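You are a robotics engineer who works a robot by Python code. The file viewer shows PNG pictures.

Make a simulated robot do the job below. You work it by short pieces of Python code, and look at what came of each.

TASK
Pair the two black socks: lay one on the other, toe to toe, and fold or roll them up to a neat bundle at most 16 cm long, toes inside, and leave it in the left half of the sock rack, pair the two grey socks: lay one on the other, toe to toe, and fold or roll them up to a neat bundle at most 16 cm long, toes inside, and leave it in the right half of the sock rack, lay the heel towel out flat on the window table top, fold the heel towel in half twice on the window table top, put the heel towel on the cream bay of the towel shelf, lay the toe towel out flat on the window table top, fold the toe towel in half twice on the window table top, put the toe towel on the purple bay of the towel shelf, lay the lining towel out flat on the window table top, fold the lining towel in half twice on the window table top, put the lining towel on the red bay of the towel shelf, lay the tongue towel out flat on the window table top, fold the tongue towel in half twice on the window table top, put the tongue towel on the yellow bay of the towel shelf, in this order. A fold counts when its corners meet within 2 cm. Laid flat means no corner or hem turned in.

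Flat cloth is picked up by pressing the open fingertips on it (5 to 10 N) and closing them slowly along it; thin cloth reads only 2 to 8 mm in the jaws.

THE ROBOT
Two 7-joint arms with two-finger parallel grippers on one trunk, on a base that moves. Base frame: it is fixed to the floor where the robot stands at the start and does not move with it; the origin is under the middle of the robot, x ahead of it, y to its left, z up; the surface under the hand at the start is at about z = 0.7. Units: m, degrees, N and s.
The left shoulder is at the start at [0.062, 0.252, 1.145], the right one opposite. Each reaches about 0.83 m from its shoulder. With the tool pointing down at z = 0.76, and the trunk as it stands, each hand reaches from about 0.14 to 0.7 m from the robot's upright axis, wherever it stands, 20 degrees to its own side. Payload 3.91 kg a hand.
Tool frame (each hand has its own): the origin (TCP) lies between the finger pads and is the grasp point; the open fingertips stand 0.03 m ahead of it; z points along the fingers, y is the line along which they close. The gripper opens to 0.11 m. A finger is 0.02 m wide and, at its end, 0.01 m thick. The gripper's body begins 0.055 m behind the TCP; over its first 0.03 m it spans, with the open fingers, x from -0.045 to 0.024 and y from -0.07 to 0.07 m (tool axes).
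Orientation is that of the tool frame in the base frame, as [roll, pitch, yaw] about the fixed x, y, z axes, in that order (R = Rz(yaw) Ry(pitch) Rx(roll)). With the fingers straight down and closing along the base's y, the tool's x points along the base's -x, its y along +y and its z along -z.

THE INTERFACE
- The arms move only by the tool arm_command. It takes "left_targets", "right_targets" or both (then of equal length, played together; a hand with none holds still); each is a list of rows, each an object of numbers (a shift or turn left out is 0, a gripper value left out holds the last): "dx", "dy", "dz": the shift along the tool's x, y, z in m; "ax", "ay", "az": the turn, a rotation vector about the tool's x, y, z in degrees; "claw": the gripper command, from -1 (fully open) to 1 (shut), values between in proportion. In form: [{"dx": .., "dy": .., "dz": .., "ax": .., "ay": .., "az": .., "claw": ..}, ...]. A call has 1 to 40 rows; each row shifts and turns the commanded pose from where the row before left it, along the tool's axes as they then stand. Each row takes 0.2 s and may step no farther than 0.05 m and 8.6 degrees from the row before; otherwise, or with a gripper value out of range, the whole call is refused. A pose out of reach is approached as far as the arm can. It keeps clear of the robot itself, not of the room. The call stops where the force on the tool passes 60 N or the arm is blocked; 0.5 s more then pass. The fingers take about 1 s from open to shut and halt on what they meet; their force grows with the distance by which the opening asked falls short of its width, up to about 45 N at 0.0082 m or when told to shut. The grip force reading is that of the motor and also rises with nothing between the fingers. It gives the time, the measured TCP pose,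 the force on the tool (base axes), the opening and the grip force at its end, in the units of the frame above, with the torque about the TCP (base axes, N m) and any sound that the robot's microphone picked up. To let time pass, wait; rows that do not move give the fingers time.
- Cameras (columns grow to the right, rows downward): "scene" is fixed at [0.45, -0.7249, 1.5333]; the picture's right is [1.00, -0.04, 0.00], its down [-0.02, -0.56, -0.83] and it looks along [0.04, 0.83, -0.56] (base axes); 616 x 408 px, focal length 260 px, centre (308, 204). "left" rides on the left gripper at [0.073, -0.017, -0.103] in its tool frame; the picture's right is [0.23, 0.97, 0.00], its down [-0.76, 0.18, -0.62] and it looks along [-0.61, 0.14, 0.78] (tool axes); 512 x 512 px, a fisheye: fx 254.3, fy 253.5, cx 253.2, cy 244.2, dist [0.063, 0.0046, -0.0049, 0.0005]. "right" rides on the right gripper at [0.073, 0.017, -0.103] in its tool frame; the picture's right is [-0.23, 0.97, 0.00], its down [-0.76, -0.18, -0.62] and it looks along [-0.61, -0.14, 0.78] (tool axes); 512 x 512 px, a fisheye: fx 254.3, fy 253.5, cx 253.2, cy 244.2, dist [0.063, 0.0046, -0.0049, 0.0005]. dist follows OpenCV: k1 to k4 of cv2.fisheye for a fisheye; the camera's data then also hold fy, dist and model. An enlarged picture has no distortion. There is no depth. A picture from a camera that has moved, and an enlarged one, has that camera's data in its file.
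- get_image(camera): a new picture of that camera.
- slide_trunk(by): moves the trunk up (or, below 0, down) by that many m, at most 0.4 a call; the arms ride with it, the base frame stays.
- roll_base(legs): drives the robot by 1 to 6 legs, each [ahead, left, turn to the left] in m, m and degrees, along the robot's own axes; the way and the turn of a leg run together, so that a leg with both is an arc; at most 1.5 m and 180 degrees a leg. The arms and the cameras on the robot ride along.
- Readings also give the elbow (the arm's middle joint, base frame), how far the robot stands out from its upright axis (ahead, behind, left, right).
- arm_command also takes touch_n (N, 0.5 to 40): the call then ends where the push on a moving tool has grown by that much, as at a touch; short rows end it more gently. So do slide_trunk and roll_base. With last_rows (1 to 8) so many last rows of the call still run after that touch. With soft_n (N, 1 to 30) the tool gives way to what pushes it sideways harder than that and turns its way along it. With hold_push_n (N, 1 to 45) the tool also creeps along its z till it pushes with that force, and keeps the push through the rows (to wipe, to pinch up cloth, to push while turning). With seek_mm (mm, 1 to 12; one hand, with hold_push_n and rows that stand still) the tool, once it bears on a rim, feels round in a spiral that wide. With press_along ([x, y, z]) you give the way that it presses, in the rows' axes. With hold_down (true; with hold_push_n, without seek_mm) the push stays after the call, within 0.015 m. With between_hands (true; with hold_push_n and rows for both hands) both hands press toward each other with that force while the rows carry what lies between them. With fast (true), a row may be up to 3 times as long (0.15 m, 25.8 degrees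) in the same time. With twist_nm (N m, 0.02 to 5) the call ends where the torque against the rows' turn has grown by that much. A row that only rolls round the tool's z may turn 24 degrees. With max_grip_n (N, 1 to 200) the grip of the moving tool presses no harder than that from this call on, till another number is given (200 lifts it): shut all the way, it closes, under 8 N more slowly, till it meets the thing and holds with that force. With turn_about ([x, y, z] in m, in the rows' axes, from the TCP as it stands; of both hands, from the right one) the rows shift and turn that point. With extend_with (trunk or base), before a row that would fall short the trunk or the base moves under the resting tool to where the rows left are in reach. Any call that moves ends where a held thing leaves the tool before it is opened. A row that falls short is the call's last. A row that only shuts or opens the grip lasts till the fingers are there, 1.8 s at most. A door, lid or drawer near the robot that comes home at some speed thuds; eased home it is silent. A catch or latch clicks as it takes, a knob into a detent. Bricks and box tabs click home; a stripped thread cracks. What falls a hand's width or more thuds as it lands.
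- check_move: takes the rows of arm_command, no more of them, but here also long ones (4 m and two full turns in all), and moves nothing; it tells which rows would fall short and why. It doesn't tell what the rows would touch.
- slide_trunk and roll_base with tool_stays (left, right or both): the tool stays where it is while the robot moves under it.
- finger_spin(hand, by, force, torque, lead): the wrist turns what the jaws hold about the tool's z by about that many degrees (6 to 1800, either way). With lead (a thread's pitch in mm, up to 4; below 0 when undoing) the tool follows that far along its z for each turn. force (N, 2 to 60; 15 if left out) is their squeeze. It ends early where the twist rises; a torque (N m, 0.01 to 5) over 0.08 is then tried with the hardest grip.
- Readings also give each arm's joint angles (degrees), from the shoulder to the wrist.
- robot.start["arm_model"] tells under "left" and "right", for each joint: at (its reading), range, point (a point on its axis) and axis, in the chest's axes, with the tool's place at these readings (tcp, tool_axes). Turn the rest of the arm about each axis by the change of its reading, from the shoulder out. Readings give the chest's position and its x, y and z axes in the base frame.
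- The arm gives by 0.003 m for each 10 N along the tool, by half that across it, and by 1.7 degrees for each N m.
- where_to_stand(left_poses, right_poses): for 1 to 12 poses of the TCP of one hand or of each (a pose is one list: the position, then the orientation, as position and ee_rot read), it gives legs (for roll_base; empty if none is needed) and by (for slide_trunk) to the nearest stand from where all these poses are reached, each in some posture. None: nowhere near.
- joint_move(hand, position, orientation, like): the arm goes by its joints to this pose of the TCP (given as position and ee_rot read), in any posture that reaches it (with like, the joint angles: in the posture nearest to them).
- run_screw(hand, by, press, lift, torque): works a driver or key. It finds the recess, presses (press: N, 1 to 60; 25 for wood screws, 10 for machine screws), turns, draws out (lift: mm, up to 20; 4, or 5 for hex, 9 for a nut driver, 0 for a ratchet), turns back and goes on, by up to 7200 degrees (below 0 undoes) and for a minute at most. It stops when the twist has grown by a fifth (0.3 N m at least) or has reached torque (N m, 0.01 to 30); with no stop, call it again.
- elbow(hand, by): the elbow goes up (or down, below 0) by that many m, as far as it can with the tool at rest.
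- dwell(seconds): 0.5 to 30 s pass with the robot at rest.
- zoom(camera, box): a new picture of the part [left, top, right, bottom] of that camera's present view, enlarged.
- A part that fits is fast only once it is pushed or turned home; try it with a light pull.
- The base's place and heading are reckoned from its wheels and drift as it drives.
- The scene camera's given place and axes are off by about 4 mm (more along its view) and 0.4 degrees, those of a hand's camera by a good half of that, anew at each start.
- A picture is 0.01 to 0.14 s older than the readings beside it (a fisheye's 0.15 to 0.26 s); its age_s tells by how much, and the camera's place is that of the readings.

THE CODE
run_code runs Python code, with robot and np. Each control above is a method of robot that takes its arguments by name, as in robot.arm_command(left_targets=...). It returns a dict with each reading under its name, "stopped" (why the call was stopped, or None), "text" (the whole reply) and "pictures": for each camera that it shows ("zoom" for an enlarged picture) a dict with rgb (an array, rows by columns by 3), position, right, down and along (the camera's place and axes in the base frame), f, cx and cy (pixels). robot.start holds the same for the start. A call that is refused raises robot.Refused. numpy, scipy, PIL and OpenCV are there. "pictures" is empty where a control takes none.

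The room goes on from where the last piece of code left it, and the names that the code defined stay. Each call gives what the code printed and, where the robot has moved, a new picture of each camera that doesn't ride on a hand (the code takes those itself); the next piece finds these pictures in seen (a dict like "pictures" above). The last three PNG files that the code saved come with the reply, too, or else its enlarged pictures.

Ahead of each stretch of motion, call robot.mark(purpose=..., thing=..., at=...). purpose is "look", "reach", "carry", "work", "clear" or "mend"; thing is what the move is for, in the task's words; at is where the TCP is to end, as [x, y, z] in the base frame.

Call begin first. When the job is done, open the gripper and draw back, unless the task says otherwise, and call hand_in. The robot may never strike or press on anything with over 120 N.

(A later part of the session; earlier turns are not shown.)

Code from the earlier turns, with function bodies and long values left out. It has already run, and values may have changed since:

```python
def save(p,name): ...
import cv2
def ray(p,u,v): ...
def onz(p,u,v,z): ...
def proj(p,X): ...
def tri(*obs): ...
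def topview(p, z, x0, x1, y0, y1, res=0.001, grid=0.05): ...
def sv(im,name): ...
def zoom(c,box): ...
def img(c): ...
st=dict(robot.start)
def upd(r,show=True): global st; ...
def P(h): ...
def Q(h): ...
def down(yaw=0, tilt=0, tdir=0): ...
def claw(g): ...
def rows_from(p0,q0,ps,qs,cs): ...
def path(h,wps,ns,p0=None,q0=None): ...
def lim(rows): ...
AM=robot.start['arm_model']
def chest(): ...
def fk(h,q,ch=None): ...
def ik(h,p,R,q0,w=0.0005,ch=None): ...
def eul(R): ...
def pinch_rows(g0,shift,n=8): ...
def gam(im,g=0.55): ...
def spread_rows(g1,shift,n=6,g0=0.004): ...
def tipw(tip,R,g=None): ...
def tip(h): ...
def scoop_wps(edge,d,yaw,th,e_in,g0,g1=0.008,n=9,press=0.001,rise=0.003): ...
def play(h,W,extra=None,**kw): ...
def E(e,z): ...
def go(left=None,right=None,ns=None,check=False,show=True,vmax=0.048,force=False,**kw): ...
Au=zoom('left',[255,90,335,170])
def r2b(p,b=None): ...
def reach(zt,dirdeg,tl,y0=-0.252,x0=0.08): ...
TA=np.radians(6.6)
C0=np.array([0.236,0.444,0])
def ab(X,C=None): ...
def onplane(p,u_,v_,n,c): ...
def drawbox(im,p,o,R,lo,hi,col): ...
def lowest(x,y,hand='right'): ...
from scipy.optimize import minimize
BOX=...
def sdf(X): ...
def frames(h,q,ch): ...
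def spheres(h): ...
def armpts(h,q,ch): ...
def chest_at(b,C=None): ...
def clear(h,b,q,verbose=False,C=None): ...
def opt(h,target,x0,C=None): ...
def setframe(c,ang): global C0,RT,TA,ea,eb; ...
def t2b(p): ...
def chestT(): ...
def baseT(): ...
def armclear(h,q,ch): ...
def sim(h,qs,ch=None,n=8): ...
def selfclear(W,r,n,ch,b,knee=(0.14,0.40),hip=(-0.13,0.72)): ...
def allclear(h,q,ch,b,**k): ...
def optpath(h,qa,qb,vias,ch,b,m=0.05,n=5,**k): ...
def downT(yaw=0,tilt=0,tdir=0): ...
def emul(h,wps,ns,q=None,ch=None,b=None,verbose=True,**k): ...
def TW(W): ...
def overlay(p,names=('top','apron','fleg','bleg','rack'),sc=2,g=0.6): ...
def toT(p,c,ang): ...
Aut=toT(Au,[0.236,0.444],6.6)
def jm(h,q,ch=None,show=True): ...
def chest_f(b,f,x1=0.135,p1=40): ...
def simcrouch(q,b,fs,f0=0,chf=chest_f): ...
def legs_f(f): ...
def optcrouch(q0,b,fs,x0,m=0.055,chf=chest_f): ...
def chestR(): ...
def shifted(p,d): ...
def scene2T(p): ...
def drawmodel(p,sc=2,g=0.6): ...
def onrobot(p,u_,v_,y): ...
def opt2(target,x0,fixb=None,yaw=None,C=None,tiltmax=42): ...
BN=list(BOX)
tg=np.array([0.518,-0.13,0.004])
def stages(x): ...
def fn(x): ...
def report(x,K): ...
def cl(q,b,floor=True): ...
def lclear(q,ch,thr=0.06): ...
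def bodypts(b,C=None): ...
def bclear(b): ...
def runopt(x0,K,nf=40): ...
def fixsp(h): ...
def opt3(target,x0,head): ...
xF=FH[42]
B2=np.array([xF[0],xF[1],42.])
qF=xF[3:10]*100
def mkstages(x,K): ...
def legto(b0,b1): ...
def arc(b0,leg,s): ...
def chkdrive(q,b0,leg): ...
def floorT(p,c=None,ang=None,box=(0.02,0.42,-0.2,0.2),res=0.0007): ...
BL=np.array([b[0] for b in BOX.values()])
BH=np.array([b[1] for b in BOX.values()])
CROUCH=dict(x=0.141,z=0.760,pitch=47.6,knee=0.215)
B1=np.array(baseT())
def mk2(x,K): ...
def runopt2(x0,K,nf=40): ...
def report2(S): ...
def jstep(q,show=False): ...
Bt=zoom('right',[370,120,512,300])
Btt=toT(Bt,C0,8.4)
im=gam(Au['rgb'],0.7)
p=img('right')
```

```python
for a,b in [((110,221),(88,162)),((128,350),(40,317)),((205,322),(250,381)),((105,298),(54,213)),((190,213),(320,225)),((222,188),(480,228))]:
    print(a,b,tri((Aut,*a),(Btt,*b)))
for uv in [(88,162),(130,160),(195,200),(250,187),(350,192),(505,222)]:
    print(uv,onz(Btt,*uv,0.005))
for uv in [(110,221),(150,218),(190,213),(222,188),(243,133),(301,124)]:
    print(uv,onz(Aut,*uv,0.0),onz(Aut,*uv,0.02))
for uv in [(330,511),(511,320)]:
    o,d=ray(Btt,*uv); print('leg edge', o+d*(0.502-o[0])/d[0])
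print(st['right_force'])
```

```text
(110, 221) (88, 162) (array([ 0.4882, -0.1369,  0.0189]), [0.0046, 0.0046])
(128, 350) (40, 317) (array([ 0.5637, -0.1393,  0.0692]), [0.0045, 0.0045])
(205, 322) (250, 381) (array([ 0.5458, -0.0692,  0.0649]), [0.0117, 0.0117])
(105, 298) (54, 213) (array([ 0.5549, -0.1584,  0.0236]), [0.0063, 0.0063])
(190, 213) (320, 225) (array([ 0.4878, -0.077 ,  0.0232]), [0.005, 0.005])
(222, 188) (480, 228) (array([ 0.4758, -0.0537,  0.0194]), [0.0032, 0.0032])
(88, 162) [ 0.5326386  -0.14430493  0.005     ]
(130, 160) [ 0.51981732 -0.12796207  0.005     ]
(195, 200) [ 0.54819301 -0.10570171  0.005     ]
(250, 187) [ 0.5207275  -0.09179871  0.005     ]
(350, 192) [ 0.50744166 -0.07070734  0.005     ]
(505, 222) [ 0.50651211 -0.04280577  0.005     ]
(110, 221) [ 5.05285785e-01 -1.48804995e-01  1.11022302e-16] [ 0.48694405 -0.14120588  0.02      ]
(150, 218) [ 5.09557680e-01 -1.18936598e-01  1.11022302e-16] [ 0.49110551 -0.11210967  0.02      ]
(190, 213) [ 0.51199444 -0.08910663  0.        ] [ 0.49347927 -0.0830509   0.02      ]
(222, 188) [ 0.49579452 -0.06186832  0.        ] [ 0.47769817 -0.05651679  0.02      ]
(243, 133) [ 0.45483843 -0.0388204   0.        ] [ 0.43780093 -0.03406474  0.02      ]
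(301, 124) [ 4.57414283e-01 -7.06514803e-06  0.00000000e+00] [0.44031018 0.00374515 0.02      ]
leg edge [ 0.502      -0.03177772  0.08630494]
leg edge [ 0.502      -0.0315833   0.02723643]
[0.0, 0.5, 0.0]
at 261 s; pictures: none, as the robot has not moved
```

```python
BL[BN.index('bleg'),1]=-0.042
BOX['bleg']=(tuple(BL[3]),tuple(BH[3]))
tg=np.array([0.518,-0.125,0.004])
x=opt3(tg,xF,42.4);print(x.round(3))
b=[x[0],x[1],42.4];q=x[3:10]*100
D,tc,Rt=clear('right',b,q,True);print(tc,Rt.round(2))
qa=np.array(st['right_joint angles']);print(qa)
leg=legto(baseT(),b);print(leg);chkdrive(qa,baseT(),leg)
for t in np.linspace(0,1,11):
    a=armclear('right',qa+(q-qa)*t,chest_at(b));print(round(t,1),a[:2],a[2].round(3),(a[2]+0.03*a[3][:,2]).round(3),a[3][:,2].round(2))
```

```text
[-0.096  0.2    0.296  0.386  0.262  0.349  0.206 -0.885  0.202  1.075
  0.013]
[('cowl/shoes', 0.013), ('cowl/top', 0.013), ('upper/apron', 0.013), ('upper/rack', 0.013), ('body/bleg', 0.013), ('upper/top', 0.025), ('elbow/rack', 0.03), ('fore/bleg', 0.031), ('wrist/bleg', 0.041), ('cowl/apron', 0.045), ('chest/top', 0.048), ('upper/shoes', 0.049)]
[ 0.50425275 -0.12508955  0.03066503] [[-0.89 -0.01  0.46]
 [-0.01  1.    0.  ]
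 [-0.46 -0.   -0.89]]
[ 33.8  18.8  27.8  27.  -94.  -44.  121.7]
[0.0014716251966487728, -0.09607975961020666, 0.0]
[-0.162  0.27  42.4  ] (0.02, 'elbow/fleg') Lcowl 0.022
[-0.154  0.262 42.4  ] (0.02, 'elbow/fleg') Lupper 0.031
[-0.146  0.253 42.4  ] (0.023, 'elbow/fleg') Lupper 0.035
[-0.137  0.244 42.4  ] (0.027, 'elbow/fleg') Lupper 0.039
[-0.129  0.235 42.4  ] (0.031, 'elbow/rack') Lupper 0.044
[-0.121  0.227 42.4  ] (0.029, 'elbow/rack') Lupper 0.049
[-0.113  0.218 42.4  ] (0.022, 'cowl/shoes') Lupper 0.052
[-0.105  0.209 42.4  ] (0.016, 'cowl/shoes') Lupper 0.056
[-0.096  0.2   42.4  ] (0.014, 'cowl/shoes') chest 0.048
0.0 (0.014, 'cowl/shoes') [ 0.466 -0.226  0.104] [ 0.483 -0.248  0.095] [ 0.58 -0.75 -0.32]
0.1 (0.014, 'cowl/shoes') [ 0.472 -0.222  0.09 ] [ 0.489 -0.243  0.078] [ 0.58 -0.7  -0.41]
0.2 (0.014, 'cowl/shoes') [ 0.477 -0.217  0.077] [ 0.494 -0.237  0.062] [ 0.57 -0.65 -0.5 ]
0.3 (0.014, 'cowl/shoes') [ 0.482 -0.21   0.066] [ 0.499 -0.228  0.048] [ 0.56 -0.59 -0.58]
0.4 (0.013, 'cowl/shoes') [ 0.486 -0.201  0.055] [ 0.503 -0.217  0.036] [ 0.55 -0.53 -0.65]
0.5 (0.013, 'cowl/shoes') [ 0.49  -0.191  0.047] [ 0.506 -0.205  0.025] [ 0.54 -0.45 -0.71]
0.6 (0.013, 'cowl/shoes') [ 0.494 -0.18   0.04 ] [ 0.509 -0.191  0.017] [ 0.53 -0.37 -0.77]
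0.7 (0.013, 'cowl/shoes') [ 0.497 -0.167  0.034] [ 0.512 -0.176  0.01 ] [ 0.51 -0.28 -0.81]
0.8 (0.013, 'cowl/shoes') [ 0.5   -0.154  0.031] [ 0.514 -0.16   0.006] [ 0.49 -0.19 -0.85]
0.9 (0.013, 'cowl/shoes') [ 0.502 -0.14   0.03 ] [ 0.516 -0.143  0.004] [ 0.48 -0.09 -0.87]
1.0 (0.013, 'upper/rack') [ 0.504 -0.125  0.031] [ 0.518 -0.125  0.004] [ 0.46  0.   -0.89]
at 261 s; pictures: none, as the robot has not moved
```

```python
xF=x.copy();B2=b;qF=q.copy()
def optq(b,target,q0,zdir=None,h='right',wz=0.0):
    rg_=np.array(AM[h]['range'])
    def cons(x):
        D,tc,Rt=clear(h,b,x[:7]*100);return D.min(1)-x[7]
    def eq(x):
        W,r,n,tc,Rt=armpts(h,x[:7]*100,chest_at(b));return np.array(list(tc+0.03*Rt[:,2]-target)+[0.1*Rt[2,1]])
    bd=[((a+3)/100,(b_-3)/100) for a,b_ in rg_]+[(-0.2,0.1)];bd[3]=(0.14,1.4)
    s=minimize(lambda x:-x[7]+0.02*np.sum((x[:7]-np.array(q0)/100)**2),list(np.array(q0)/100)+[0.01],method='SLSQP',constraints=[dict(type='ineq',fun=cons),dict(type='eq',fun=eq)],bounds=bd,options=dict(maxiter=150));return s.x[:7]*100,s.x[7]
for tgt in [(0.505,-0.125,0.03),(0.495,-0.125,0.055),(0.49,-0.125,0.07)]:
    qi,c=optq(B2,np.array(tgt),qF);print(tgt,qi.round(1),c);D,tc,Rt=clear('right',B2,qi,True);print(Rt[:,2].round(2),Rt[:,1].round(2))
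```

```text
(0.505, -0.125, 0.03) [ 30.3  16.6  49.9  39.3 -92.6  24.7  99.6] 0.016149580173373514
[('cowl/shoes', 0.016), ('upper/apron', 0.016), ('body/bleg', 0.016), ('cowl/top', 0.019), ('upper/top', 0.028), ('elbow/fleg', 0.034), ('upper/fleg', 0.039), ('upper/rack', 0.04), ('chest/top', 0.048)]
[ 0.58  0.05 -0.81] [-0.08  1.    0.  ]
(0.495, -0.125, 0.055) [ 29.5  14.5  61.8  43.3 -98.2  40.2  86.5] 0.0167957647277542
[('cowl/shoes', 0.017), ('upper/apron', 0.017), ('elbow/fleg', 0.017), ('cowl/top', 0.02), ('upper/top', 0.029), ('upper/fleg', 0.03), ('body/bleg', 0.031), ('upper/rack', 0.045), ('chest/top', 0.048)]
[ 0.59  0.19 -0.79] [-0.31  0.95  0.  ]
(0.49, -0.125, 0.07) [  30.    14.7   68.3   44.1 -103.1   49.9   80.2] 0.01639555196692751
[('cowl/shoes', 0.016), ('upper/apron', 0.016), ('elbow/fleg', 0.016), ('cowl/top', 0.019), ('upper/top', 0.029), ('upper/fleg', 0.031), ('upper/rack', 0.044), ('body/bleg', 0.044), ('chest/top', 0.048)]
[ 0.56  0.28 -0.78] [-0.44  0.9   0.  ]
at 261 s; pictures: none, as the robot has not moved
```

```python
def optnear(b,target,qref,cmin=0.013,h='right',wts=np.array([3,3,2,2,1,1,1.]),tol=(0.015,0.005,0.0)):
    rg_=np.array(AM[h]['range'])
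    def cons(x):
        D,tc,Rt=clear(h,b,x*100);t=tc+0.03*Rt[:,2]-target
        return np.concatenate([D.min(1)-cmin,np.array(tol)-t+1e-5,np.array(tol)+t+1e-5,[0.1*(0.15-Rt[2,1]),0.1*(0.15+Rt[2,1])]])
    bd=[((a+3)/100,(b_-3)/100) for a,b_ in rg_];bd[3]=(0.14,1.4)
    s=minimize(lambda x:np.sum((wts*(x-np.array(qref)/100))**2),np.array(qref)/100,method='SLSQP',constraints=[dict(type='ineq',fun=cons)],bounds=bd,options=dict(maxiter=200));return s.x*100,cons(s.x).min()
def showpath(q0,q1,b):
    for t in np.linspace(0,1,6):
        a=armclear('right',q0+(q1-q0)*t,chest_at(b));print(round(t,1),a[:2],'tip',(a[2]+0.03*a[3][:,2]).round(3),'z',a[3][:,2].round(2),'y',a[3][:,1].round(2))
qH,c=optnear(B2,np.array([0.505,-0.13,0.058]),qF);print(qH.round(1),c)
showpath(qa,qH,B2);showpath(qH,qF,B2)
```

```text
[ 30.7  17.9  56.5  35.6 -76.8  36.2  85.7] -3.1658306296382125e-08
0.0 (0.014, 'cowl/shoes') tip [ 0.483 -0.248  0.095] z [ 0.58 -0.75 -0.32] y [ 0.5   0.64 -0.58]
0.2 (0.014, 'cowl/shoes') tip [ 0.48  -0.239  0.055] z [ 0.54 -0.65 -0.54] y [ 0.41  0.76 -0.5 ]
0.4 (0.015, 'cowl/shoes') tip [ 0.482 -0.217  0.029] z [ 0.53 -0.48 -0.7 ] y [ 0.31  0.88 -0.37]
0.6 (0.015, 'cowl/shoes') tip [ 0.491 -0.187  0.019] z [ 0.56 -0.27 -0.79] y [ 0.2   0.96 -0.19]
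0.8 (0.015, 'upper/apron') tip [ 0.505 -0.155  0.029] z [ 0.61 -0.05 -0.79] y [ 0.07  1.   -0.  ]
1.0 (0.013, 'upper/apron') tip [ 0.52  -0.125  0.058] z [ 0.68  0.17 -0.71] y [-0.09  0.98  0.15]
0.0 (0.013, 'upper/apron') tip [ 0.52  -0.125  0.058] z [ 0.68  0.17 -0.71] y [-0.09  0.98  0.15]
0.2 (0.013, 'upper/apron') tip [ 0.52  -0.117  0.041] z [ 0.63  0.16 -0.76] y [-0.07  0.99  0.15]
0.4 (0.013, 'upper/apron') tip [ 0.519 -0.112  0.028] z [ 0.58  0.13 -0.8 ] y [-0.05  0.99  0.13]
0.6 (0.011, 'body/bleg') tip [ 0.518 -0.112  0.017] z [ 0.53  0.1  -0.84] y [-0.03  0.99  0.1 ]
0.8 (0.011, 'body/bleg') tip [ 0.518 -0.117  0.009] z [ 0.49  0.06 -0.87] y [-0.02  1.    0.05]
1.0 (0.013, 'upper/rack') tip [ 0.518 -0.125  0.004] z [ 0.46  0.   -0.89] y [-0.01  1.   -0.  ]
at 261 s; pictures: none, as the robot has not moved
```

```python
robot.mark(purpose="reach",thing="heel towel",at=[float(v) for v in t2b(np.array([0.504,-0.125,0.031]))])
leg=legto(baseT(),B2)
r=upd(robot.roll_base(legs=[leg],touch_n=8),False);print(r['text'][:900])
print(baseT(),st['right_joint angles'],ab(P('right')))
p=img('right'); sv(overlay(p,names=('bleg','wall','rack','fleg')),'a.png')
pl=img('left'); sv(overlay(pl,names=('top','far','rack','shoes2','shelf')),'b.png')
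```

```text
clock: 265.6
left_position: [0.2691, 1.2077, 0.9959]
left_ee_rot: [-179.9, 56.9, -129.6]
left_force: [-0.1, 0.3, -0.2]
left_moment: [-0.02, 0.0, 0.0]
left_finger_gap: 0.0501
left_gripper_force: 0.0
left_joint angles: [169.6, 42.1, -57.6, 108.1, -103.3, 109.0, -121.7]
left_elbow: [-0.0241, 1.2166, 0.8977]
right_position: [0.7139, 0.3048, 0.1031]
right_ee_rot: [-119.2, 48.4, -156.5]
right_force: [0.9, -0.4, -0.3]
right_moment: [0.01, -0.02, -0.03]
right_finger_gap: 0.0454
right_gripper_force: 0.2
right_joint angles: [34.0, 18.9, 27.7, 26.4, -94.2, -44.1, 122.3]
right_elbow: [0.4523, 0.4905, 0.4397]
trunk travel left (down, up): [-0.006, 0.508]
robot x, y, heading: [0.0977, 0.645, 50.9]
stands out: [0.577, 0.309, 0.534, 0.729]
chest position: [0.185, 0.7533, 0.7594]
chest axes: [[0.4255, 0.5224, -0.7389], [-0.7753, 0.6315, 0.0], [0.4667, 0.5729, 0.6738]]
stops so far: 2
stopped in leg 1: th
[np.float64(-0.10908091769013427), np.float64(0.21450560032964058), np.float64(42.5)] [34.0, 18.9, 27.7, 26.4, -94.2, -44.1, 122.3] [ 0.451 -0.212  0.103]
at 266 s; pictures: scene, a.png, b.png
```

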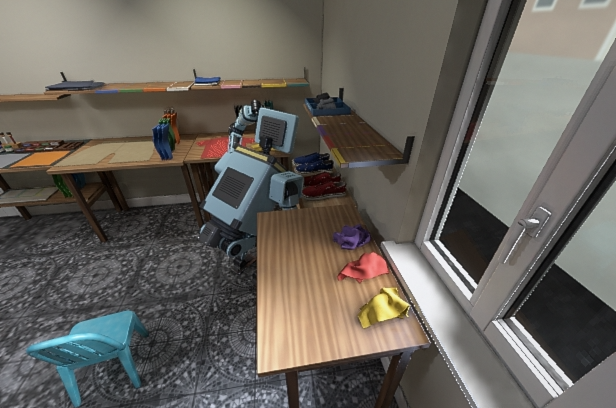

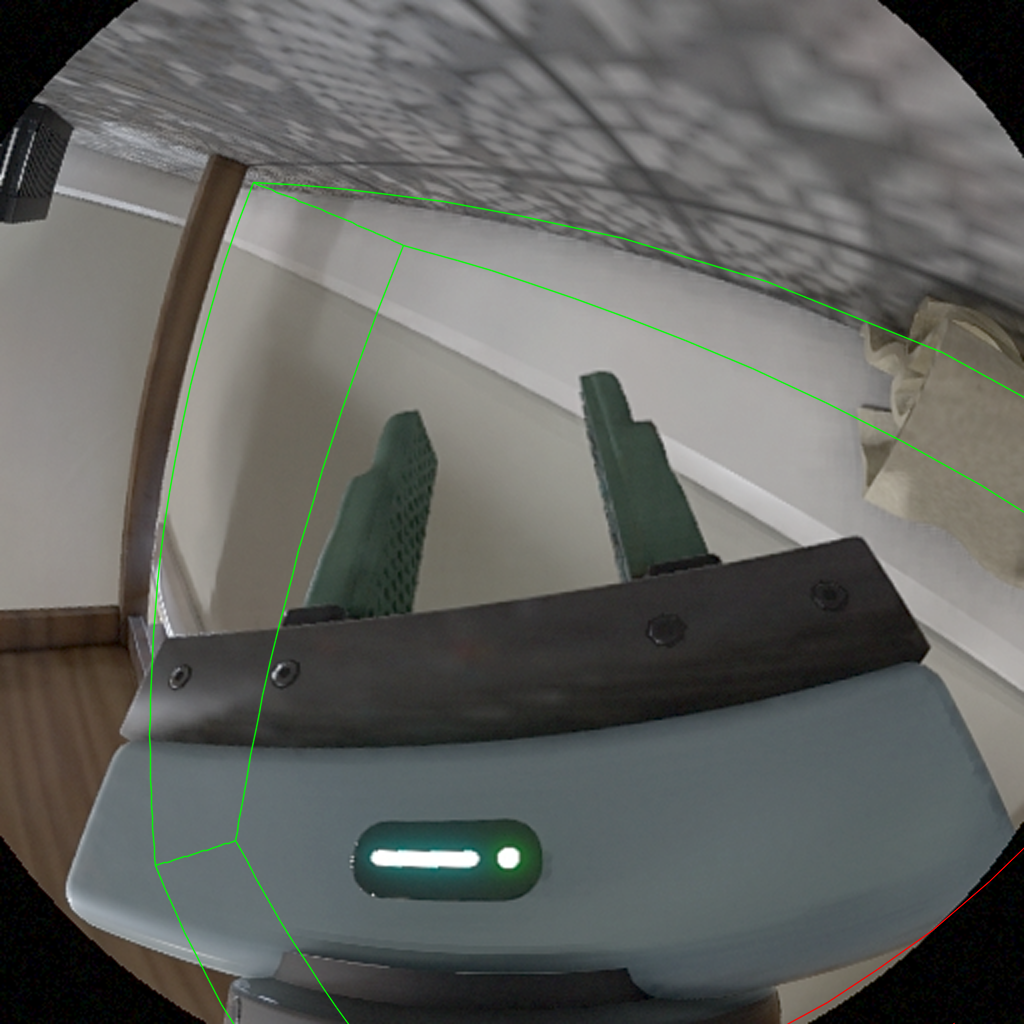

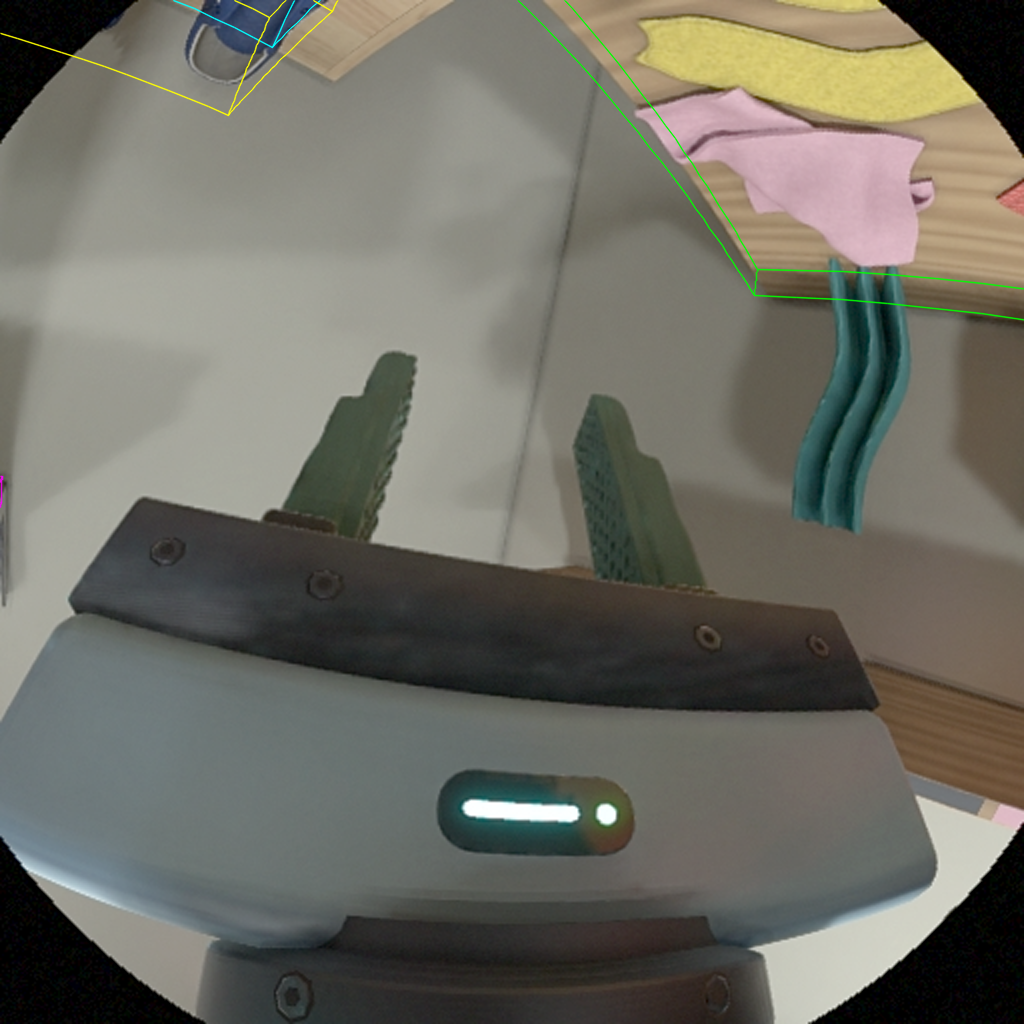

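```python
print(r['text'][860:]); print(r['stopped'])
z=zoom('scene',[240,130,360,250]); sv(gam(z['rgb'],0.7),'a.png')
clear('right',baseT(),np.array(st['right_joint angles']),True);
```

```text
8]]
stops so far: 2
stopped in leg 1: the robot was blocked (the scanner: something stands in the base's way); the commanded pose is now the measured one
stopped in leg 1: the robot was blocked (the scanner: something stands in the base's way); the commanded pose is now the measured one
[('cowl/shoes', 0.019), ('elbow/rack', 0.026), ('cowl/top', 0.028), ('upper/rack', 0.034), ('upper/apron', 0.036), ('upper/top', 0.043), ('elbow/fleg', 0.046), ('cam/floor', 0.05)]
at 266 s; pictures: a.png
```

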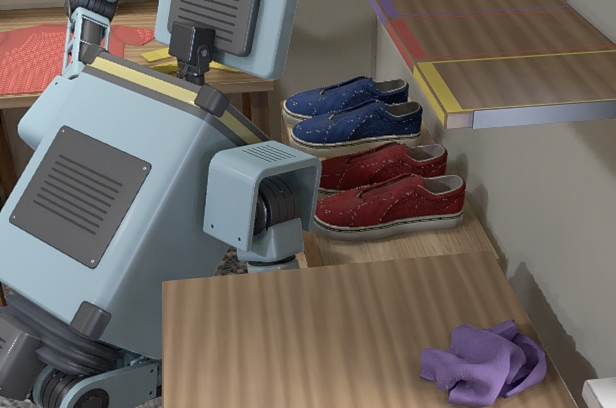

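```python
Bn=[float(v) for v in baseT()]
print(chestT()[0],chest_at(Bn)[0])
for tgt in [(0.518,-0.125,0.004),(0.51,-0.125,0.004),(0.505,-0.125,0.004),(0.50,-0.12,0.004),(0.505,-0.13,0.004),(0.505,-0.115,0.004)]:
    qi,c=optq(Bn,np.array(tgt),qF);D,tc,Rt=clear('right',Bn,qi);print(tgt,qi.round(1),round(c,3),(tc+0.03*Rt[:,2]).round(3),Rt[:,2].round(2),Rt[:,1].round(2))
pT=toT(p,C0,np.degrees(TA))
z=zoom('right',[400,120,512,300]); zT=toT(z,C0,np.degrees(TA)); sv(gam(z['rgb'],0.6),'a.png'); print(zT['position'])
```

```text
[-0.00689665  0.30889075  0.7594    ] [-0.00512481  0.30976382  0.76      ]
(0.518, -0.125, 0.004) [ 42.4  28.1  29.5  15.1 -85.6  12.5 120.2] 0.001 [ 0.518 -0.125  0.004] [ 0.46 -0.11 -0.88] [ 0.24  0.97 -0.  ]
(0.51, -0.125, 0.004) [ 41.   28.4  30.3  15.8 -85.8  16.3 115.6] 0.006 [ 0.51  -0.125  0.004] [ 0.44 -0.07 -0.89] [ 0.15  0.99 -0.  ]
(0.505, -0.125, 0.004) [ 40.2  28.1  32.5  16.2 -86.2  18.4 111.5] 0.008 [ 0.505 -0.125  0.004] [ 0.44 -0.04 -0.9 ] [ 0.09  1.   -0.  ]
(0.5, -0.12, 0.004) [ 40.1  28.5  34.   15.9 -89.   22.3 107. ] 0.008 [ 0.5   -0.12   0.004] [ 0.42  0.01 -0.91] [-0.02  1.   -0.  ]
(0.505, -0.13, 0.004) [ 39.6  27.9  30.5  17.2 -84.9  15.9 115.9] 0.01 [ 0.505 -0.13   0.004] [ 0.45 -0.07 -0.89] [0.16 0.99 0.  ]
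(0.505, -0.115, 0.004) [ 41.7  29.   34.3  14.  -88.8  22.6 104.9] 0.004 [ 0.505 -0.115  0.004] [ 0.42  0.01 -0.91] [-0.03  1.   -0.  ]
[ 0.35263589 -0.13691329  0.074     ]
at 266 s; pictures: a.png
```

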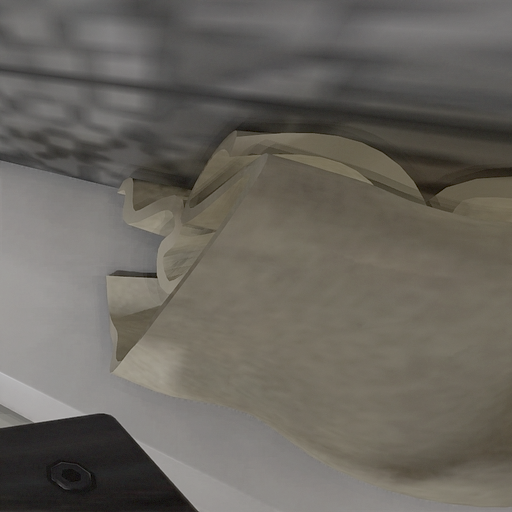

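```python
Ct=zT
print(tri((Btt,88,162),(Ct,265,155)),tri((Btt,88,170),(Ct,265,155)),tri((Aut,110,221),(Ct,265,155)))
print(tri((Btt,40,317),(Ct,113,373)),tri((Aut,128,350),(Ct,113,373)))
print(tri((Btt,85,158),(Ct,237,131)))
print(tri((Btt,195,203),(Ct,430,203)))
print(tri((Btt,58,183),(Ct,125,180)))
for uv in [(237,131),(300,133),(380,150),(125,180),(190,195)]: print(uv,onz(Ct,*uv,0.002))
for uv in [(0,160),(100,183)]: print('skirt',onz(Ct,*uv,0))
for tgt in [(0.518,-0.13,0.015),(0.525,-0.13,0.015),(0.518,-0.13,0.010),(0.515,-0.135,0.008),(0.525,-0.13,0.02)]:
    qi,c=optq(Bn,np.array(tgt),qF);D,tc,Rt=clear('right',Bn,qi,True);print(tgt,qi.round(1),round(c,3),(tc+0.03*Rt[:,2]).round(3),Rt[:,2].round(2),Rt[:,1].round(2))
```

```text
(array([ 0.5212, -0.1407,  0.01  ]), [0.0015, 0.0015]) (array([ 0.524 , -0.1403,  0.0105]), [0.0, 0.0]) (array([ 0.4816, -0.1392,  0.026 ]), [0.0003, 0.0003])
(array([ 0.5909, -0.1404,  0.0692]), [0.0015, 0.0015]) (array([ 0.5605, -0.1414,  0.0717]), [0.0015, 0.0015])
(array([ 5.406e-01, -1.488e-01,  5.000e-04]), [0.0009, 0.0009])
(array([ 0.5588, -0.1064,  0.0024]), [0.0007, 0.0007])
(array([ 0.6312, -0.1802, -0.0093]), [0.0003, 0.0003])
(237, 131) [ 0.53463018 -0.14875407  0.002     ]
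(300, 133) [ 0.53008293 -0.13727479  0.002     ]
(380, 150) [ 0.53243661 -0.12296195  0.002     ]
(125, 180) [ 0.59432877 -0.17442522  0.002     ]
(190, 195) [ 0.59416771 -0.15333462  0.002     ]
skirt [ 0.61442198 -0.22940855  0.        ]
skirt [ 0.61249346 -0.18492448  0.        ]
[('upper/rack', 0.014), ('body/bleg', 0.014), ('cowl/shoes', 0.018), ('upper/apron', 0.021), ('elbow/rack', 0.024), ('cowl/top', 0.026), ('fore/bleg', 0.031), ('upper/top', 0.032), ('wrist/bleg', 0.041)]
(0.518, -0.13, 0.015) [ 37.9  28.5  30.6  20.4 -84.3  18.2 112.6] 0.014 [ 0.518 -0.13   0.015] [ 0.47 -0.03 -0.88] [ 0.07  1.   -0.  ]
[('upper/rack', 0.01), ('body/bleg', 0.01), ('cowl/shoes', 0.018), ('elbow/rack', 0.019), ('fore/bleg', 0.023), ('upper/apron', 0.024), ('cowl/top', 0.026), ('upper/top', 0.034), ('wrist/bleg', 0.036), ('upper/shoes', 0.048)]
(0.525, -0.13, 0.015) [ 39.2  28.4  30.3  19.4 -83.8  15.7 114.9] 0.01 [ 0.525 -0.13   0.015] [ 0.49 -0.07 -0.87] [0.14 0.99 0.  ]
[('upper/rack', 0.009), ('body/bleg', 0.009), ('elbow/rack', 0.016), ('cowl/shoes', 0.018), ('fore/bleg', 0.024), ('cowl/top', 0.026), ('upper/apron', 0.026), ('upper/top', 0.035), ('wrist/bleg', 0.035), ('upper/shoes', 0.047)]
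(0.518, -0.13, 0.01) [ 39.8  28.1  31.   18.1 -84.3  15.1 115.4] 0.009 [ 0.518 -0.13   0.01 ] [ 0.47 -0.08 -0.88] [ 0.16  0.99 -0.  ]
[('upper/rack', 0.01), ('body/bleg', 0.01), ('elbow/rack', 0.016), ('cowl/shoes', 0.018), ('fore/bleg', 0.023), ('cowl/top', 0.026), ('upper/apron', 0.026), ('wrist/bleg', 0.034), ('upper/top', 0.035), ('upper/shoes', 0.047)]
(0.515, -0.135, 0.008) [ 39.4  28.1  26.2  18.5 -82.   11.5 122.1] 0.01 [ 0.515 -0.135  0.008] [ 0.47 -0.12 -0.87] [0.25 0.97 0.  ]
[('upper/rack', 0.015), ('body/bleg', 0.015), ('cowl/shoes', 0.018), ('upper/apron', 0.02), ('cowl/top', 0.026), ('elbow/rack', 0.027), ('fore/bleg', 0.03), ('upper/top', 0.031), ('wrist/bleg', 0.042)]
(0.525, -0.13, 0.02) [ 37.4  28.9  29.9  21.6 -83.6  18.6 112.3] 0.015 [ 0.525 -0.13   0.02 ] [ 0.48 -0.03 -0.87] [ 0.05  1.   -0.  ]
at 266 s; pictures: none, as the robot has not moved
```

```python
for uv in [(0,70),(250,97),(511,122)]: print('grout now',onz(Ct,*uv,0))
for uv in [(0,118),(90,143),(400,197),(511,215)]: print('grout B1',onz(Btt,*uv,0))
for uv in [(0,172),(50,185)]: print('skirt B1',onz(Btt,*uv,0))
for uv in [(45,233),(105,222)]: print('grout far',onz(Aut,*uv,0))
for uv in [(33,322),(110,309),(330,270),(398,259)]: print('skirt far',onz(Aut,*uv,0))
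z=zoom('scene',[240,130,360,250]); sv(drawmodel(z),'a.png')
sv(floorT(p,box=(0.35,0.65,-0.45,-0.05),res=0.0005),'b.png')
sv(gam(topview(Aut,0.0,0.35,0.65,-0.3,0.1,res=0.0005,grid=0.05),0.6),'c.png')
```

```text
grout now [ 0.52328244 -0.2117301   0.        ]
grout now [ 0.51993862 -0.14960569  0.        ]
grout now [ 0.51663484 -0.11132706  0.        ]
grout B1 [ 0.51872511 -0.18222583  0.        ]
grout B1 [ 0.52612436 -0.14564647  0.        ]
grout B1 [ 0.51833483 -0.06038784  0.        ]
grout B1 [ 0.51566003 -0.04109292  0.        ]
skirt B1 [ 0.60277111 -0.20506616  0.        ]
skirt B1 [ 0.60186846 -0.17481842  0.        ]
grout far [ 5.04639465e-01 -2.00575183e-01  1.11022302e-16]
grout far [ 0.50530572 -0.15273806  0.        ]
skirt far [ 5.90742131e-01 -2.41320605e-01 -1.11022302e-16]
skirt far [ 0.59075343 -0.17406741  0.        ]
skirt far [ 5.88946117e-01  2.16816397e-03 -1.11022302e-16]
skirt far [ 5.89454877e-01  5.20888353e-02 -1.11022302e-16]
at 266 s; pictures: a.png, b.png, c.png
```

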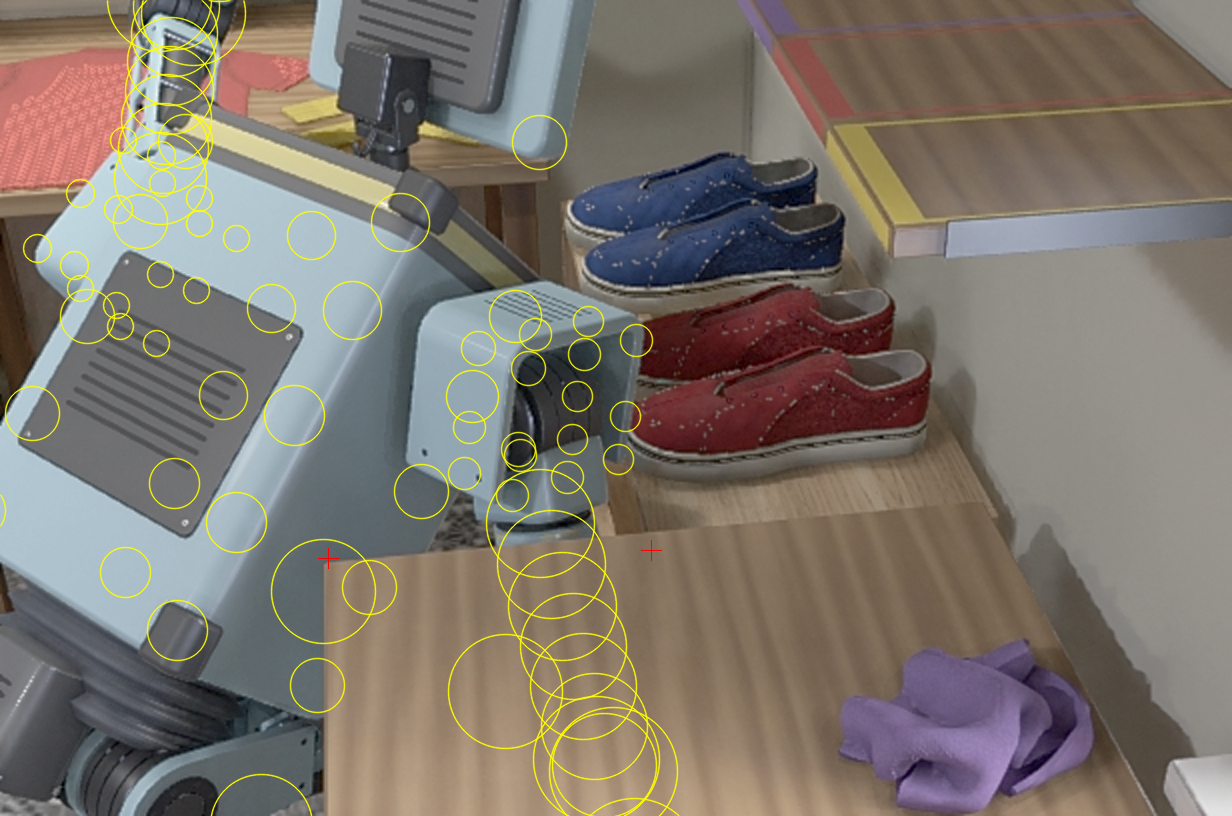

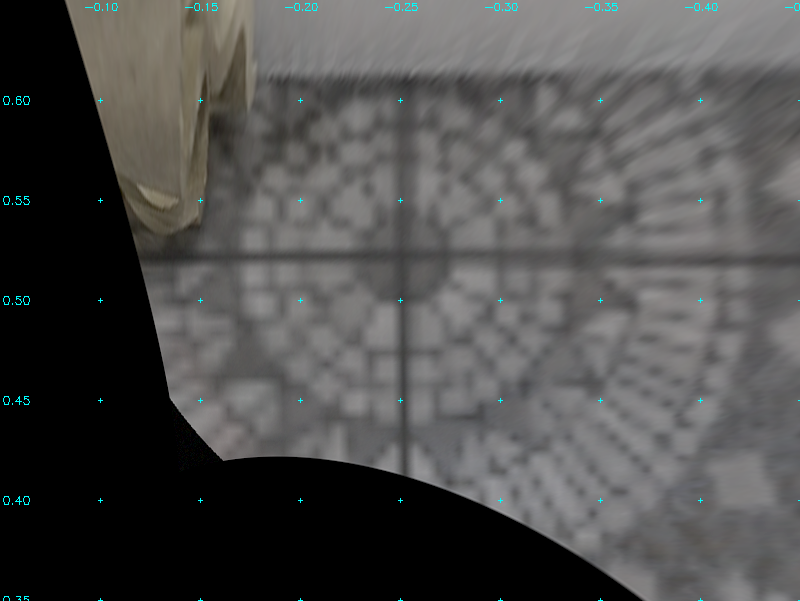

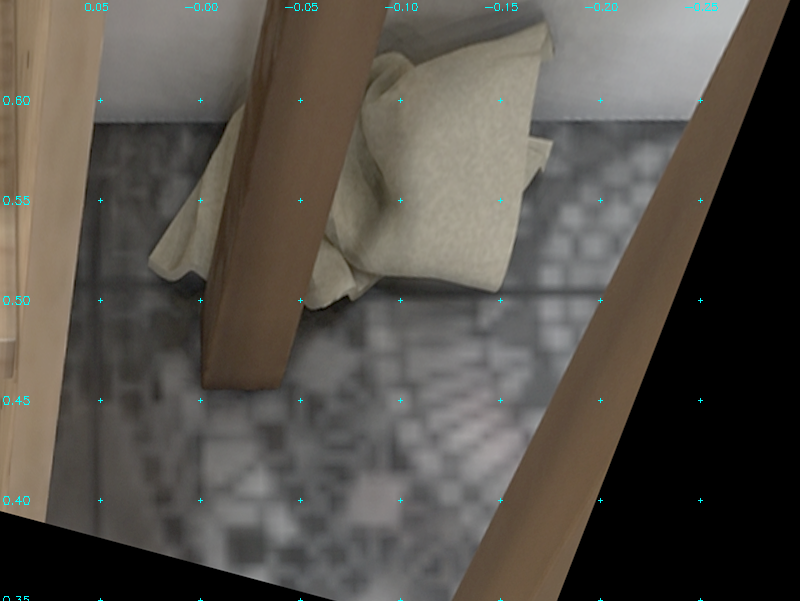

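```python
BL[3,0]=0.469;BH[3,0]=0.519;BL[BN.index('wall'),0]=0.606
BOX['bleg']=(tuple(BL[3]),tuple(BH[3]));BOX['wall']=(tuple(BL[6]),tuple(BH[6]))
print(CROUCH)
for bb in [Bn,[Bn[0],Bn[1],40.5],[Bn[0]+0.01,Bn[1]+0.009,40.0],[Bn[0]+0.015,Bn[1]+0.014,38.0],[Bn[0]+0.005,Bn[1]-0.005,42.5]]:
  print(np.round(bb,3))
  for tgt in [(0.535,-0.13,0.012),(0.535,-0.13,0.006),(0.545,-0.13,0.012)]:
    qi,c=optq(bb,np.array(tgt),qF);D,tc,Rt=clear('right',bb,qi);print('  ',tgt,qi.round(1),round(c,3),(tc+0.03*Rt[:,2]).round(3),Rt[:,2].round(2),Rt[:,1].round(2));clear('right',bb,qi,True)
print(AM['right']['range'])
```

```text
{'x': 0.141, 'z': 0.76, 'pitch': 47.6, 'knee': 0.215}
[-0.109  0.215 42.5  ]
   (0.535, -0.13, 0.012) [ 42.2  28.7  23.   16.9 -80.8   7.1 126.4] 0.001 [ 0.535 -0.13   0.012] [ 0.5  -0.17 -0.85] [0.32 0.95 0.  ]
[('upper/rack', 0.001), ('body/bleg', 0.001), ('elbow/rack', 0.007), ('fore/bleg', 0.013), ('cowl/shoes', 0.019), ('wrist/bleg', 0.02), ('cowl/top', 0.026), ('upper/apron', 0.03), ('upper/top', 0.038), ('upper/shoes', 0.041), ('cam/bleg', 0.045), ('finger/bleg', 0.046)]
   (0.535, -0.13, 0.006) [46.5 30.6  0.2 14.   0.  -7.3 81.1] -0.016 [ 0.533 -0.13   0.006] [ 0.42 -0.31 -0.86] [0.6 0.8 0. ]
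[('fore/bleg', -0.016), ('upper/rack', -0.014), ('wrist/bleg', -0.009), ('body/bleg', -0.008), ('elbow/rack', -0.005), ('cam/bleg', 0.016), ('cowl/shoes', 0.021), ('cowl/top', 0.027), ('upper/shoes', 0.03), ('upper/apron', 0.037), ('finger/bleg', 0.04), ('upper/top', 0.041), ('body/wall', 0.046), ('fore/rack', 0.048)]
   (0.545, -0.13, 0.012) [ 46.7  30.8   1.   14.  -13.8  -5.9  91.4] -0.018 [ 0.545 -0.13   0.012] [ 0.45 -0.3  -0.84] [ 0.56  0.83 -0.  ]
[('fore/bleg', -0.018), ('upper/rack', -0.014), ('wrist/bleg', -0.01), ('body/bleg', -0.009), ('elbow/rack', -0.005), ('cam/bleg', 0.011), ('cowl/shoes', 0.021), ('cowl/top', 0.027), ('upper/shoes', 0.029), ('upper/apron', 0.036), ('finger/bleg', 0.039), ('upper/top', 0.041), ('body/wall', 0.041), ('fore/rack', 0.048)]
[-0.109  0.215 40.5  ]
   (0.535, -0.13, 0.012) [ 44.9  28.7  29.3  15.1 -86.2  12.7 117.2] 0.006 [ 0.535 -0.13   0.012] [ 0.49 -0.11 -0.87] [ 0.21  0.98 -0.  ]
[('upper/rack', 0.006), ('body/bleg', 0.006), ('elbow/rack', 0.014), ('cowl/top', 0.017), ('fore/bleg', 0.019), ('upper/apron', 0.022), ('cowl/shoes', 0.023), ('wrist/bleg', 0.03), ('upper/top', 0.031), ('cowl/apron', 0.045), ('upper/shoes', 0.047), ('finger/bleg', 0.05)]
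   (0.535, -0.13, 0.006) [ 47.2  27.7  13.2  14.  -51.5  -2.5 110.9] -0.007 [ 0.535 -0.13   0.006] [ 0.49 -0.27 -0.83] [ 0.49  0.87 -0.  ]
[('body/bleg', -0.007), ('upper/rack', -0.003), ('elbow/rack', -0.002), ('fore/bleg', 0.0), ('wrist/bleg', 0.003), ('cowl/top', 0.018), ('cowl/shoes', 0.024), ('cam/bleg', 0.03), ('upper/apron', 0.031), ('upper/top', 0.036), ('upper/shoes', 0.04), ('finger/bleg', 0.04), ('cowl/apron', 0.044)]
   (0.545, -0.13, 0.012) [ 47.6  27.6  29.2  14.  -93.8   4.7 132. ] -0.003 [ 0.545 -0.13   0.012] [ 0.5  -0.21 -0.84] [ 0.39  0.92 -0.  ]
[('body/bleg', -0.003), ('upper/rack', -0.002), ('fore/bleg', 0.0), ('elbow/rack', 0.001), ('wrist/bleg', 0.01), ('cowl/top', 0.018), ('cowl/shoes', 0.024), ('upper/apron', 0.029), ('cam/bleg', 0.03), ('upper/top', 0.036), ('upper/shoes', 0.04), ('cowl/apron', 0.044), ('finger/bleg', 0.044)]
[-0.099  0.224 40.   ]
   (0.535, -0.13, 0.012) [ 41.4  27.8  26.2  19.7 -83.5  11.  119.8] 0.005 [ 0.535 -0.13   0.012] [ 0.5  -0.12 -0.86] [ 0.23  0.97 -0.  ]
[('upper/rack', 0.005), ('body/bleg', 0.005), ('cowl/shoes', 0.015), ('elbow/rack', 0.015), ('fore/bleg', 0.021), ('cowl/top', 0.024), ('upper/apron', 0.025), ('wrist/bleg', 0.029), ('upper/top', 0.034), ('upper/shoes', 0.044), ('finger/bleg', 0.049), ('head/shelf', 0.05), ('Lupper/far', 0.05)]
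   (0.535, -0.13, 0.006) [ 44.1  28.3  15.   16.3 -76.9   2.9 130.6] -0.002 [ 0.535 -0.13   0.006] [ 0.49 -0.21 -0.84] [ 0.39  0.92 -0.  ]
[('upper/rack', -0.002), ('body/bleg', -0.002), ('elbow/rack', 0.005), ('fore/bleg', 0.007), ('wrist/bleg', 0.014), ('cowl/shoes', 0.016), ('cowl/top', 0.024), ('upper/apron', 0.03), ('upper/top', 0.037), ('upper/shoes', 0.038), ('cam/bleg', 0.038), ('finger/bleg', 0.044), ('head/shelf', 0.05), ('Lupper/far', 0.05)]
   (0.545, -0.13, 0.012) [ 44.   27.8  21.5  17.5 -79.    4.2 124.9] -0.002 [ 0.545 -0.13   0.012] [ 0.52 -0.2  -0.83] [0.36 0.93 0.  ]
[('upper/rack', -0.002), ('body/bleg', -0.002), ('elbow/rack', 0.005), ('fore/bleg', 0.005), ('wrist/bleg', 0.013), ('cowl/shoes', 0.016), ('cowl/top', 0.024), ('upper/apron', 0.03), ('cam/bleg', 0.034), ('upper/top', 0.038), ('upper/shoes', 0.038), ('finger/bleg', 0.044), ('head/shelf', 0.05), ('Lupper/far', 0.05)]
[-0.094  0.229 38.   ]
   (0.535, -0.13, 0.012) [ 41.8  28.3  23.1  20.5 -83.4  13.2 117.6] 0.009 [ 0.535 -0.13   0.012] [ 0.5  -0.08 -0.86] [0.16 0.99 0.  ]
[('upper/rack', 0.009), ('body/bleg', 0.009), ('cowl/shoes', 0.016), ('upper/apron', 0.019), ('cowl/top', 0.02), ('elbow/rack', 0.023), ('fore/bleg', 0.025), ('upper/top', 0.029), ('wrist/bleg', 0.034), ('head/shelf', 0.04), ('Lupper/far', 0.046), ('upper/shoes', 0.047), ('cowl/apron', 0.048)]
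   (0.535, -0.13, 0.006) [ 44.5  27.   24.2  17.5 -84.    7.8 122.2] 0.002 [ 0.535 -0.13   0.006] [ 0.5  -0.16 -0.85] [0.3  0.95 0.  ]
[('upper/rack', 0.002), ('body/bleg', 0.002), ('elbow/rack', 0.01), ('fore/bleg', 0.014), ('cowl/shoes', 0.017), ('cowl/top', 0.02), ('wrist/bleg', 0.022), ('upper/apron', 0.026), ('upper/top', 0.034), ('head/shelf', 0.04), ('upper/shoes', 0.041), ('Lupper/far', 0.046), ('cowl/apron', 0.047), ('cam/bleg', 0.047), ('finger/bleg', 0.047)]
   (0.545, -0.13, 0.012) [ 44.1  27.8  22.4  18.8 -82.8   8.1 121.9] 0.003 [ 0.545 -0.13   0.012] [ 0.51 -0.15 -0.85] [ 0.28  0.96 -0.  ]
[('upper/rack', 0.003), ('body/bleg', 0.003), ('fore/bleg', 0.011), ('elbow/rack', 0.014), ('cowl/shoes', 0.017), ('cowl/top', 0.02), ('wrist/bleg', 0.022), ('upper/apron', 0.024), ('upper/top', 0.033), ('head/shelf', 0.04), ('upper/shoes', 0.042), ('cam/bleg', 0.042), ('Lupper/far', 0.046), ('cowl/apron', 0.047), ('finger/bleg', 0.047)]
[-0.104  0.21  42.5  ]
   (0.535, -0.13, 0.012) [ 40.4  27.9  27.8  19.2 -83.   11.6 119.5] 0.006 [ 0.535 -0.13   0.012] [ 0.5  -0.11 -0.86] [0.21 0.98 0.  ]
[('upper/rack', 0.006), ('body/bleg', 0.006), ('cowl/shoes', 0.015), ('elbow/rack', 0.017), ('cowl/top', 0.021), ('fore/bleg', 0.021), ('upper/apron', 0.023), ('wrist/bleg', 0.03), ('upper/top', 0.032), ('upper/shoes', 0.045), ('finger/bleg', 0.05)]
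   (0.535, -0.13, 0.006) [ 43.2  28.1  20.   15.8 -78.1   4.1 128.7] -0.002 [ 0.535 -0.13   0.006] [ 0.49 -0.2  -0.85] [0.38 0.93 0.  ]
[('upper/rack', -0.002), ('body/bleg', -0.002), ('elbow/rack', 0.006), ('fore/bleg', 0.008), ('wrist/bleg', 0.015), ('cowl/shoes', 0.016), ('cowl/top', 0.021), ('upper/apron', 0.029), ('upper/top', 0.036), ('upper/shoes', 0.039), ('cam/bleg', 0.04), ('finger/bleg', 0.045), ('cowl/apron', 0.049)]
   (0.545, -0.13, 0.012) [ 43.2  27.5  26.6  17.  -80.1   5.3 122.8] -0.001 [ 0.545 -0.13   0.012] [ 0.51 -0.19 -0.84] [0.35 0.94 0.  ]
[('upper/rack', -0.001), ('body/bleg', -0.001), ('elbow/rack', 0.006), ('fore/bleg', 0.006), ('wrist/bleg', 0.014), ('cowl/shoes', 0.016), ('cowl/top', 0.021), ('upper/apron', 0.029), ('cam/bleg', 0.035), ('upper/top', 0.037), ('upper/shoes', 0.039), ('finger/bleg', 0.045), ('cowl/apron', 0.049)]
[[-66.0, 170.0], [-23.0, 147.0], [-147.0, 147.0], [2.0, 144.0], [-164.0, 164.0], [-115.0, 115.0], [-172.0, 172.0]]
at 266 s; pictures: none, as the robot has not moved
```

```python
for tgt in [(0.52,-0.132,0.014),(0.52,-0.132,0.008),(0.516,-0.132,0.006),(0.52,-0.138,0.008)]:
    qi,c=optq(Bn,np.array(tgt),qF);D,tc,Rt=clear('right',Bn,qi);print('  ',tgt,qi.round(1),round(c,3),(tc+0.03*Rt[:,2]).round(3),Rt[:,2].round(2),Rt[:,1].round(2));clear('right',Bn,qi,True)
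qG,c=optq(Bn,np.array((0.52,-0.132,0.014)),qF)
qa=np.array(st['right_joint angles'])
qH,c=optnear(Bn,np.array([0.505,-0.135,0.045]),qG,cmin=0.014,tol=(0.008,0.006,0.0));print(qH.round(1),c)
qI,c=optnear(Bn,np.array([0.475,-0.17,0.07]),(qa+qH)/2,cmin=0.016,tol=(0.02,0.02,0.005));print(qI.round(1),c)
showpath(qa,qH,Bn);print();showpath(qa,qI,Bn);showpath(qI,qH,Bn);showpath(qH,qG,Bn)
```

```text
(0.52, -0.132, 0.014) [ 38.4  28.3  29.5  19.9 -81.8  15.7 113.9] 0.013 [ 0.52  -0.132  0.014] [ 0.48 -0.07 -0.87] [ 0.13  0.99 -0.  ]
[('upper/rack', 0.013), ('body/bleg', 0.013), ('cowl/shoes', 0.018), ('elbow/rack', 0.021), ('upper/apron', 0.023), ('cowl/top', 0.026), ('upper/top', 0.033), ('fore/bleg', 0.037), ('wrist/bleg', 0.04), ('upper/shoes', 0.049)]
   (0.52, -0.132, 0.008) [ 40.5  28.4  25.4  17.5 -81.5  10.7 122.5] 0.006 [ 0.52  -0.132  0.008] [ 0.48 -0.13 -0.87] [ 0.26  0.97 -0.  ]
[('upper/rack', 0.006), ('body/bleg', 0.006), ('elbow/rack', 0.013), ('cowl/shoes', 0.018), ('cowl/top', 0.026), ('upper/apron', 0.027), ('fore/bleg', 0.027), ('wrist/bleg', 0.032), ('upper/top', 0.036), ('upper/shoes', 0.045)]
   (0.516, -0.132, 0.006) [ 40.5  28.1  26.2  17.2 -82.1  10.9 122.3] 0.006 [ 0.516 -0.132  0.006] [ 0.47 -0.13 -0.87] [ 0.26  0.96 -0.  ]
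[('upper/rack', 0.006), ('body/bleg', 0.006), ('elbow/rack', 0.012), ('cowl/shoes', 0.018), ('cowl/top', 0.026), ('upper/apron', 0.028), ('fore/bleg', 0.029), ('wrist/bleg', 0.032), ('upper/top', 0.037), ('upper/shoes', 0.045)]
   (0.52, -0.138, 0.008) [ 40.2  28.   21.2  18.2 -77.    5.2 127.3] 0.007 [ 0.52  -0.138  0.008] [ 0.49 -0.19 -0.85] [ 0.36  0.93 -0.  ]
[('upper/rack', 0.007), ('body/bleg', 0.007), ('elbow/rack', 0.011), ('cowl/shoes', 0.018), ('cowl/top', 0.026), ('fore/bleg', 0.026), ('upper/apron', 0.028), ('wrist/bleg', 0.029), ('upper/top', 0.037), ('upper/shoes', 0.046)]
[ 31.4  25.1  45.5  27.7 -75.2  29.4  99. ] -1.124422287356848e-08
[ 33.9  15.6  35.1  37.3 -82.5 -30.5 127.5] -4.3681267395970984e-11
0.0 (0.019, 'cowl/shoes') tip [ 0.47  -0.234  0.094] z [ 0.58 -0.75 -0.32] y [ 0.5   0.64 -0.58]
0.2 (0.019, 'cowl/shoes') tip [ 0.471 -0.233  0.061] z [ 0.54 -0.66 -0.52] y [ 0.43  0.75 -0.51]
0.4 (0.019, 'cowl/shoes') tip [ 0.475 -0.221  0.037] z [ 0.52 -0.52 -0.68] y [ 0.35  0.85 -0.39]
0.6 (0.019, 'cowl/shoes') tip [ 0.484 -0.199  0.025] z [ 0.53 -0.34 -0.78] y [ 0.27  0.94 -0.22]
0.8 (0.018, 'upper/apron') tip [ 0.497 -0.171  0.027] z [ 0.55 -0.13 -0.82] y [ 0.17  0.98 -0.04]
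1.0 (0.014, 'upper/apron') tip [ 0.513 -0.141  0.045] z [ 0.59  0.09 -0.8 ] y [0.05 0.99 0.15]

0.0 (0.019, 'cowl/shoes') tip [ 0.47  -0.234  0.094] z [ 0.58 -0.75 -0.32] y [ 0.5   0.64 -0.58]
0.2 (0.019, 'cowl/shoes') tip [ 0.473 -0.226  0.086] z [ 0.57 -0.74 -0.37] y [ 0.55  0.67 -0.5 ]
0.4 (0.019, 'cowl/shoes') tip [ 0.477 -0.218  0.079] z [ 0.56 -0.72 -0.41] y [ 0.59  0.69 -0.42]
0.6 (0.019, 'cowl/shoes') tip [ 0.482 -0.209  0.073] z [ 0.55 -0.7  -0.45] y [ 0.63  0.71 -0.33]
0.8 (0.019, 'cowl/shoes') tip [ 0.488 -0.2    0.068] z [ 0.55 -0.68 -0.49] y [ 0.66  0.71 -0.24]
1.0 (0.019, 'cowl/shoes') tip [ 0.495 -0.19   0.065] z [ 0.55 -0.65 -0.52] y [ 0.69  0.71 -0.15]
0.0 (0.019, 'cowl/shoes') tip [ 0.495 -0.19   0.065] z [ 0.55 -0.65 -0.52] y [ 0.69  0.71 -0.15]
0.2 (0.019, 'cowl/shoes') tip [ 0.501 -0.188  0.048] z [ 0.57 -0.53 -0.63] y [ 0.58  0.8  -0.14]
0.4 (0.019, 'cowl/shoes') tip [ 0.505 -0.181  0.036] z [ 0.58 -0.39 -0.72] y [ 0.47  0.88 -0.1 ]
0.6 (0.019, 'cowl/shoes') tip [ 0.508 -0.17   0.032] z [ 0.59 -0.24 -0.78] y [ 0.34  0.94 -0.03]
0.8 (0.019, 'upper/apron') tip [ 0.511 -0.157  0.035] z [ 0.59 -0.08 -0.8 ] y [0.2  0.98 0.05]
1.0 (0.014, 'upper/apron') tip [ 0.513 -0.141  0.045] z [ 0.59  0.09 -0.8 ] y [0.05 0.99 0.15]
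0.0 (0.014, 'upper/apron') tip [ 0.513 -0.141  0.045] z [ 0.59  0.09 -0.8 ] y [0.05 0.99 0.15]
0.2 (0.016, 'upper/apron') tip [ 0.513 -0.136  0.036] z [ 0.56  0.07 -0.82] y [0.07 0.99 0.13]
0.4 (0.018, 'upper/apron') tip [ 0.514 -0.133  0.028] z [ 0.54  0.04 -0.84] y [0.09 0.99 0.1 ]
0.6 (0.018, 'cowl/shoes') tip [ 0.515 -0.131  0.022] z [ 0.52  0.01 -0.86] y [0.11 0.99 0.07]
0.8 (0.016, 'body/bleg') tip [ 0.517 -0.131  0.017] z [ 0.5  -0.03 -0.87] y [0.12 0.99 0.04]
1.0 (0.013, 'upper/rack') tip [ 0.52  -0.132  0.014] z [ 0.48 -0.07 -0.87] y [ 0.13  0.99 -0.  ]
at 266 s; pictures: none, as the robot has not moved
```

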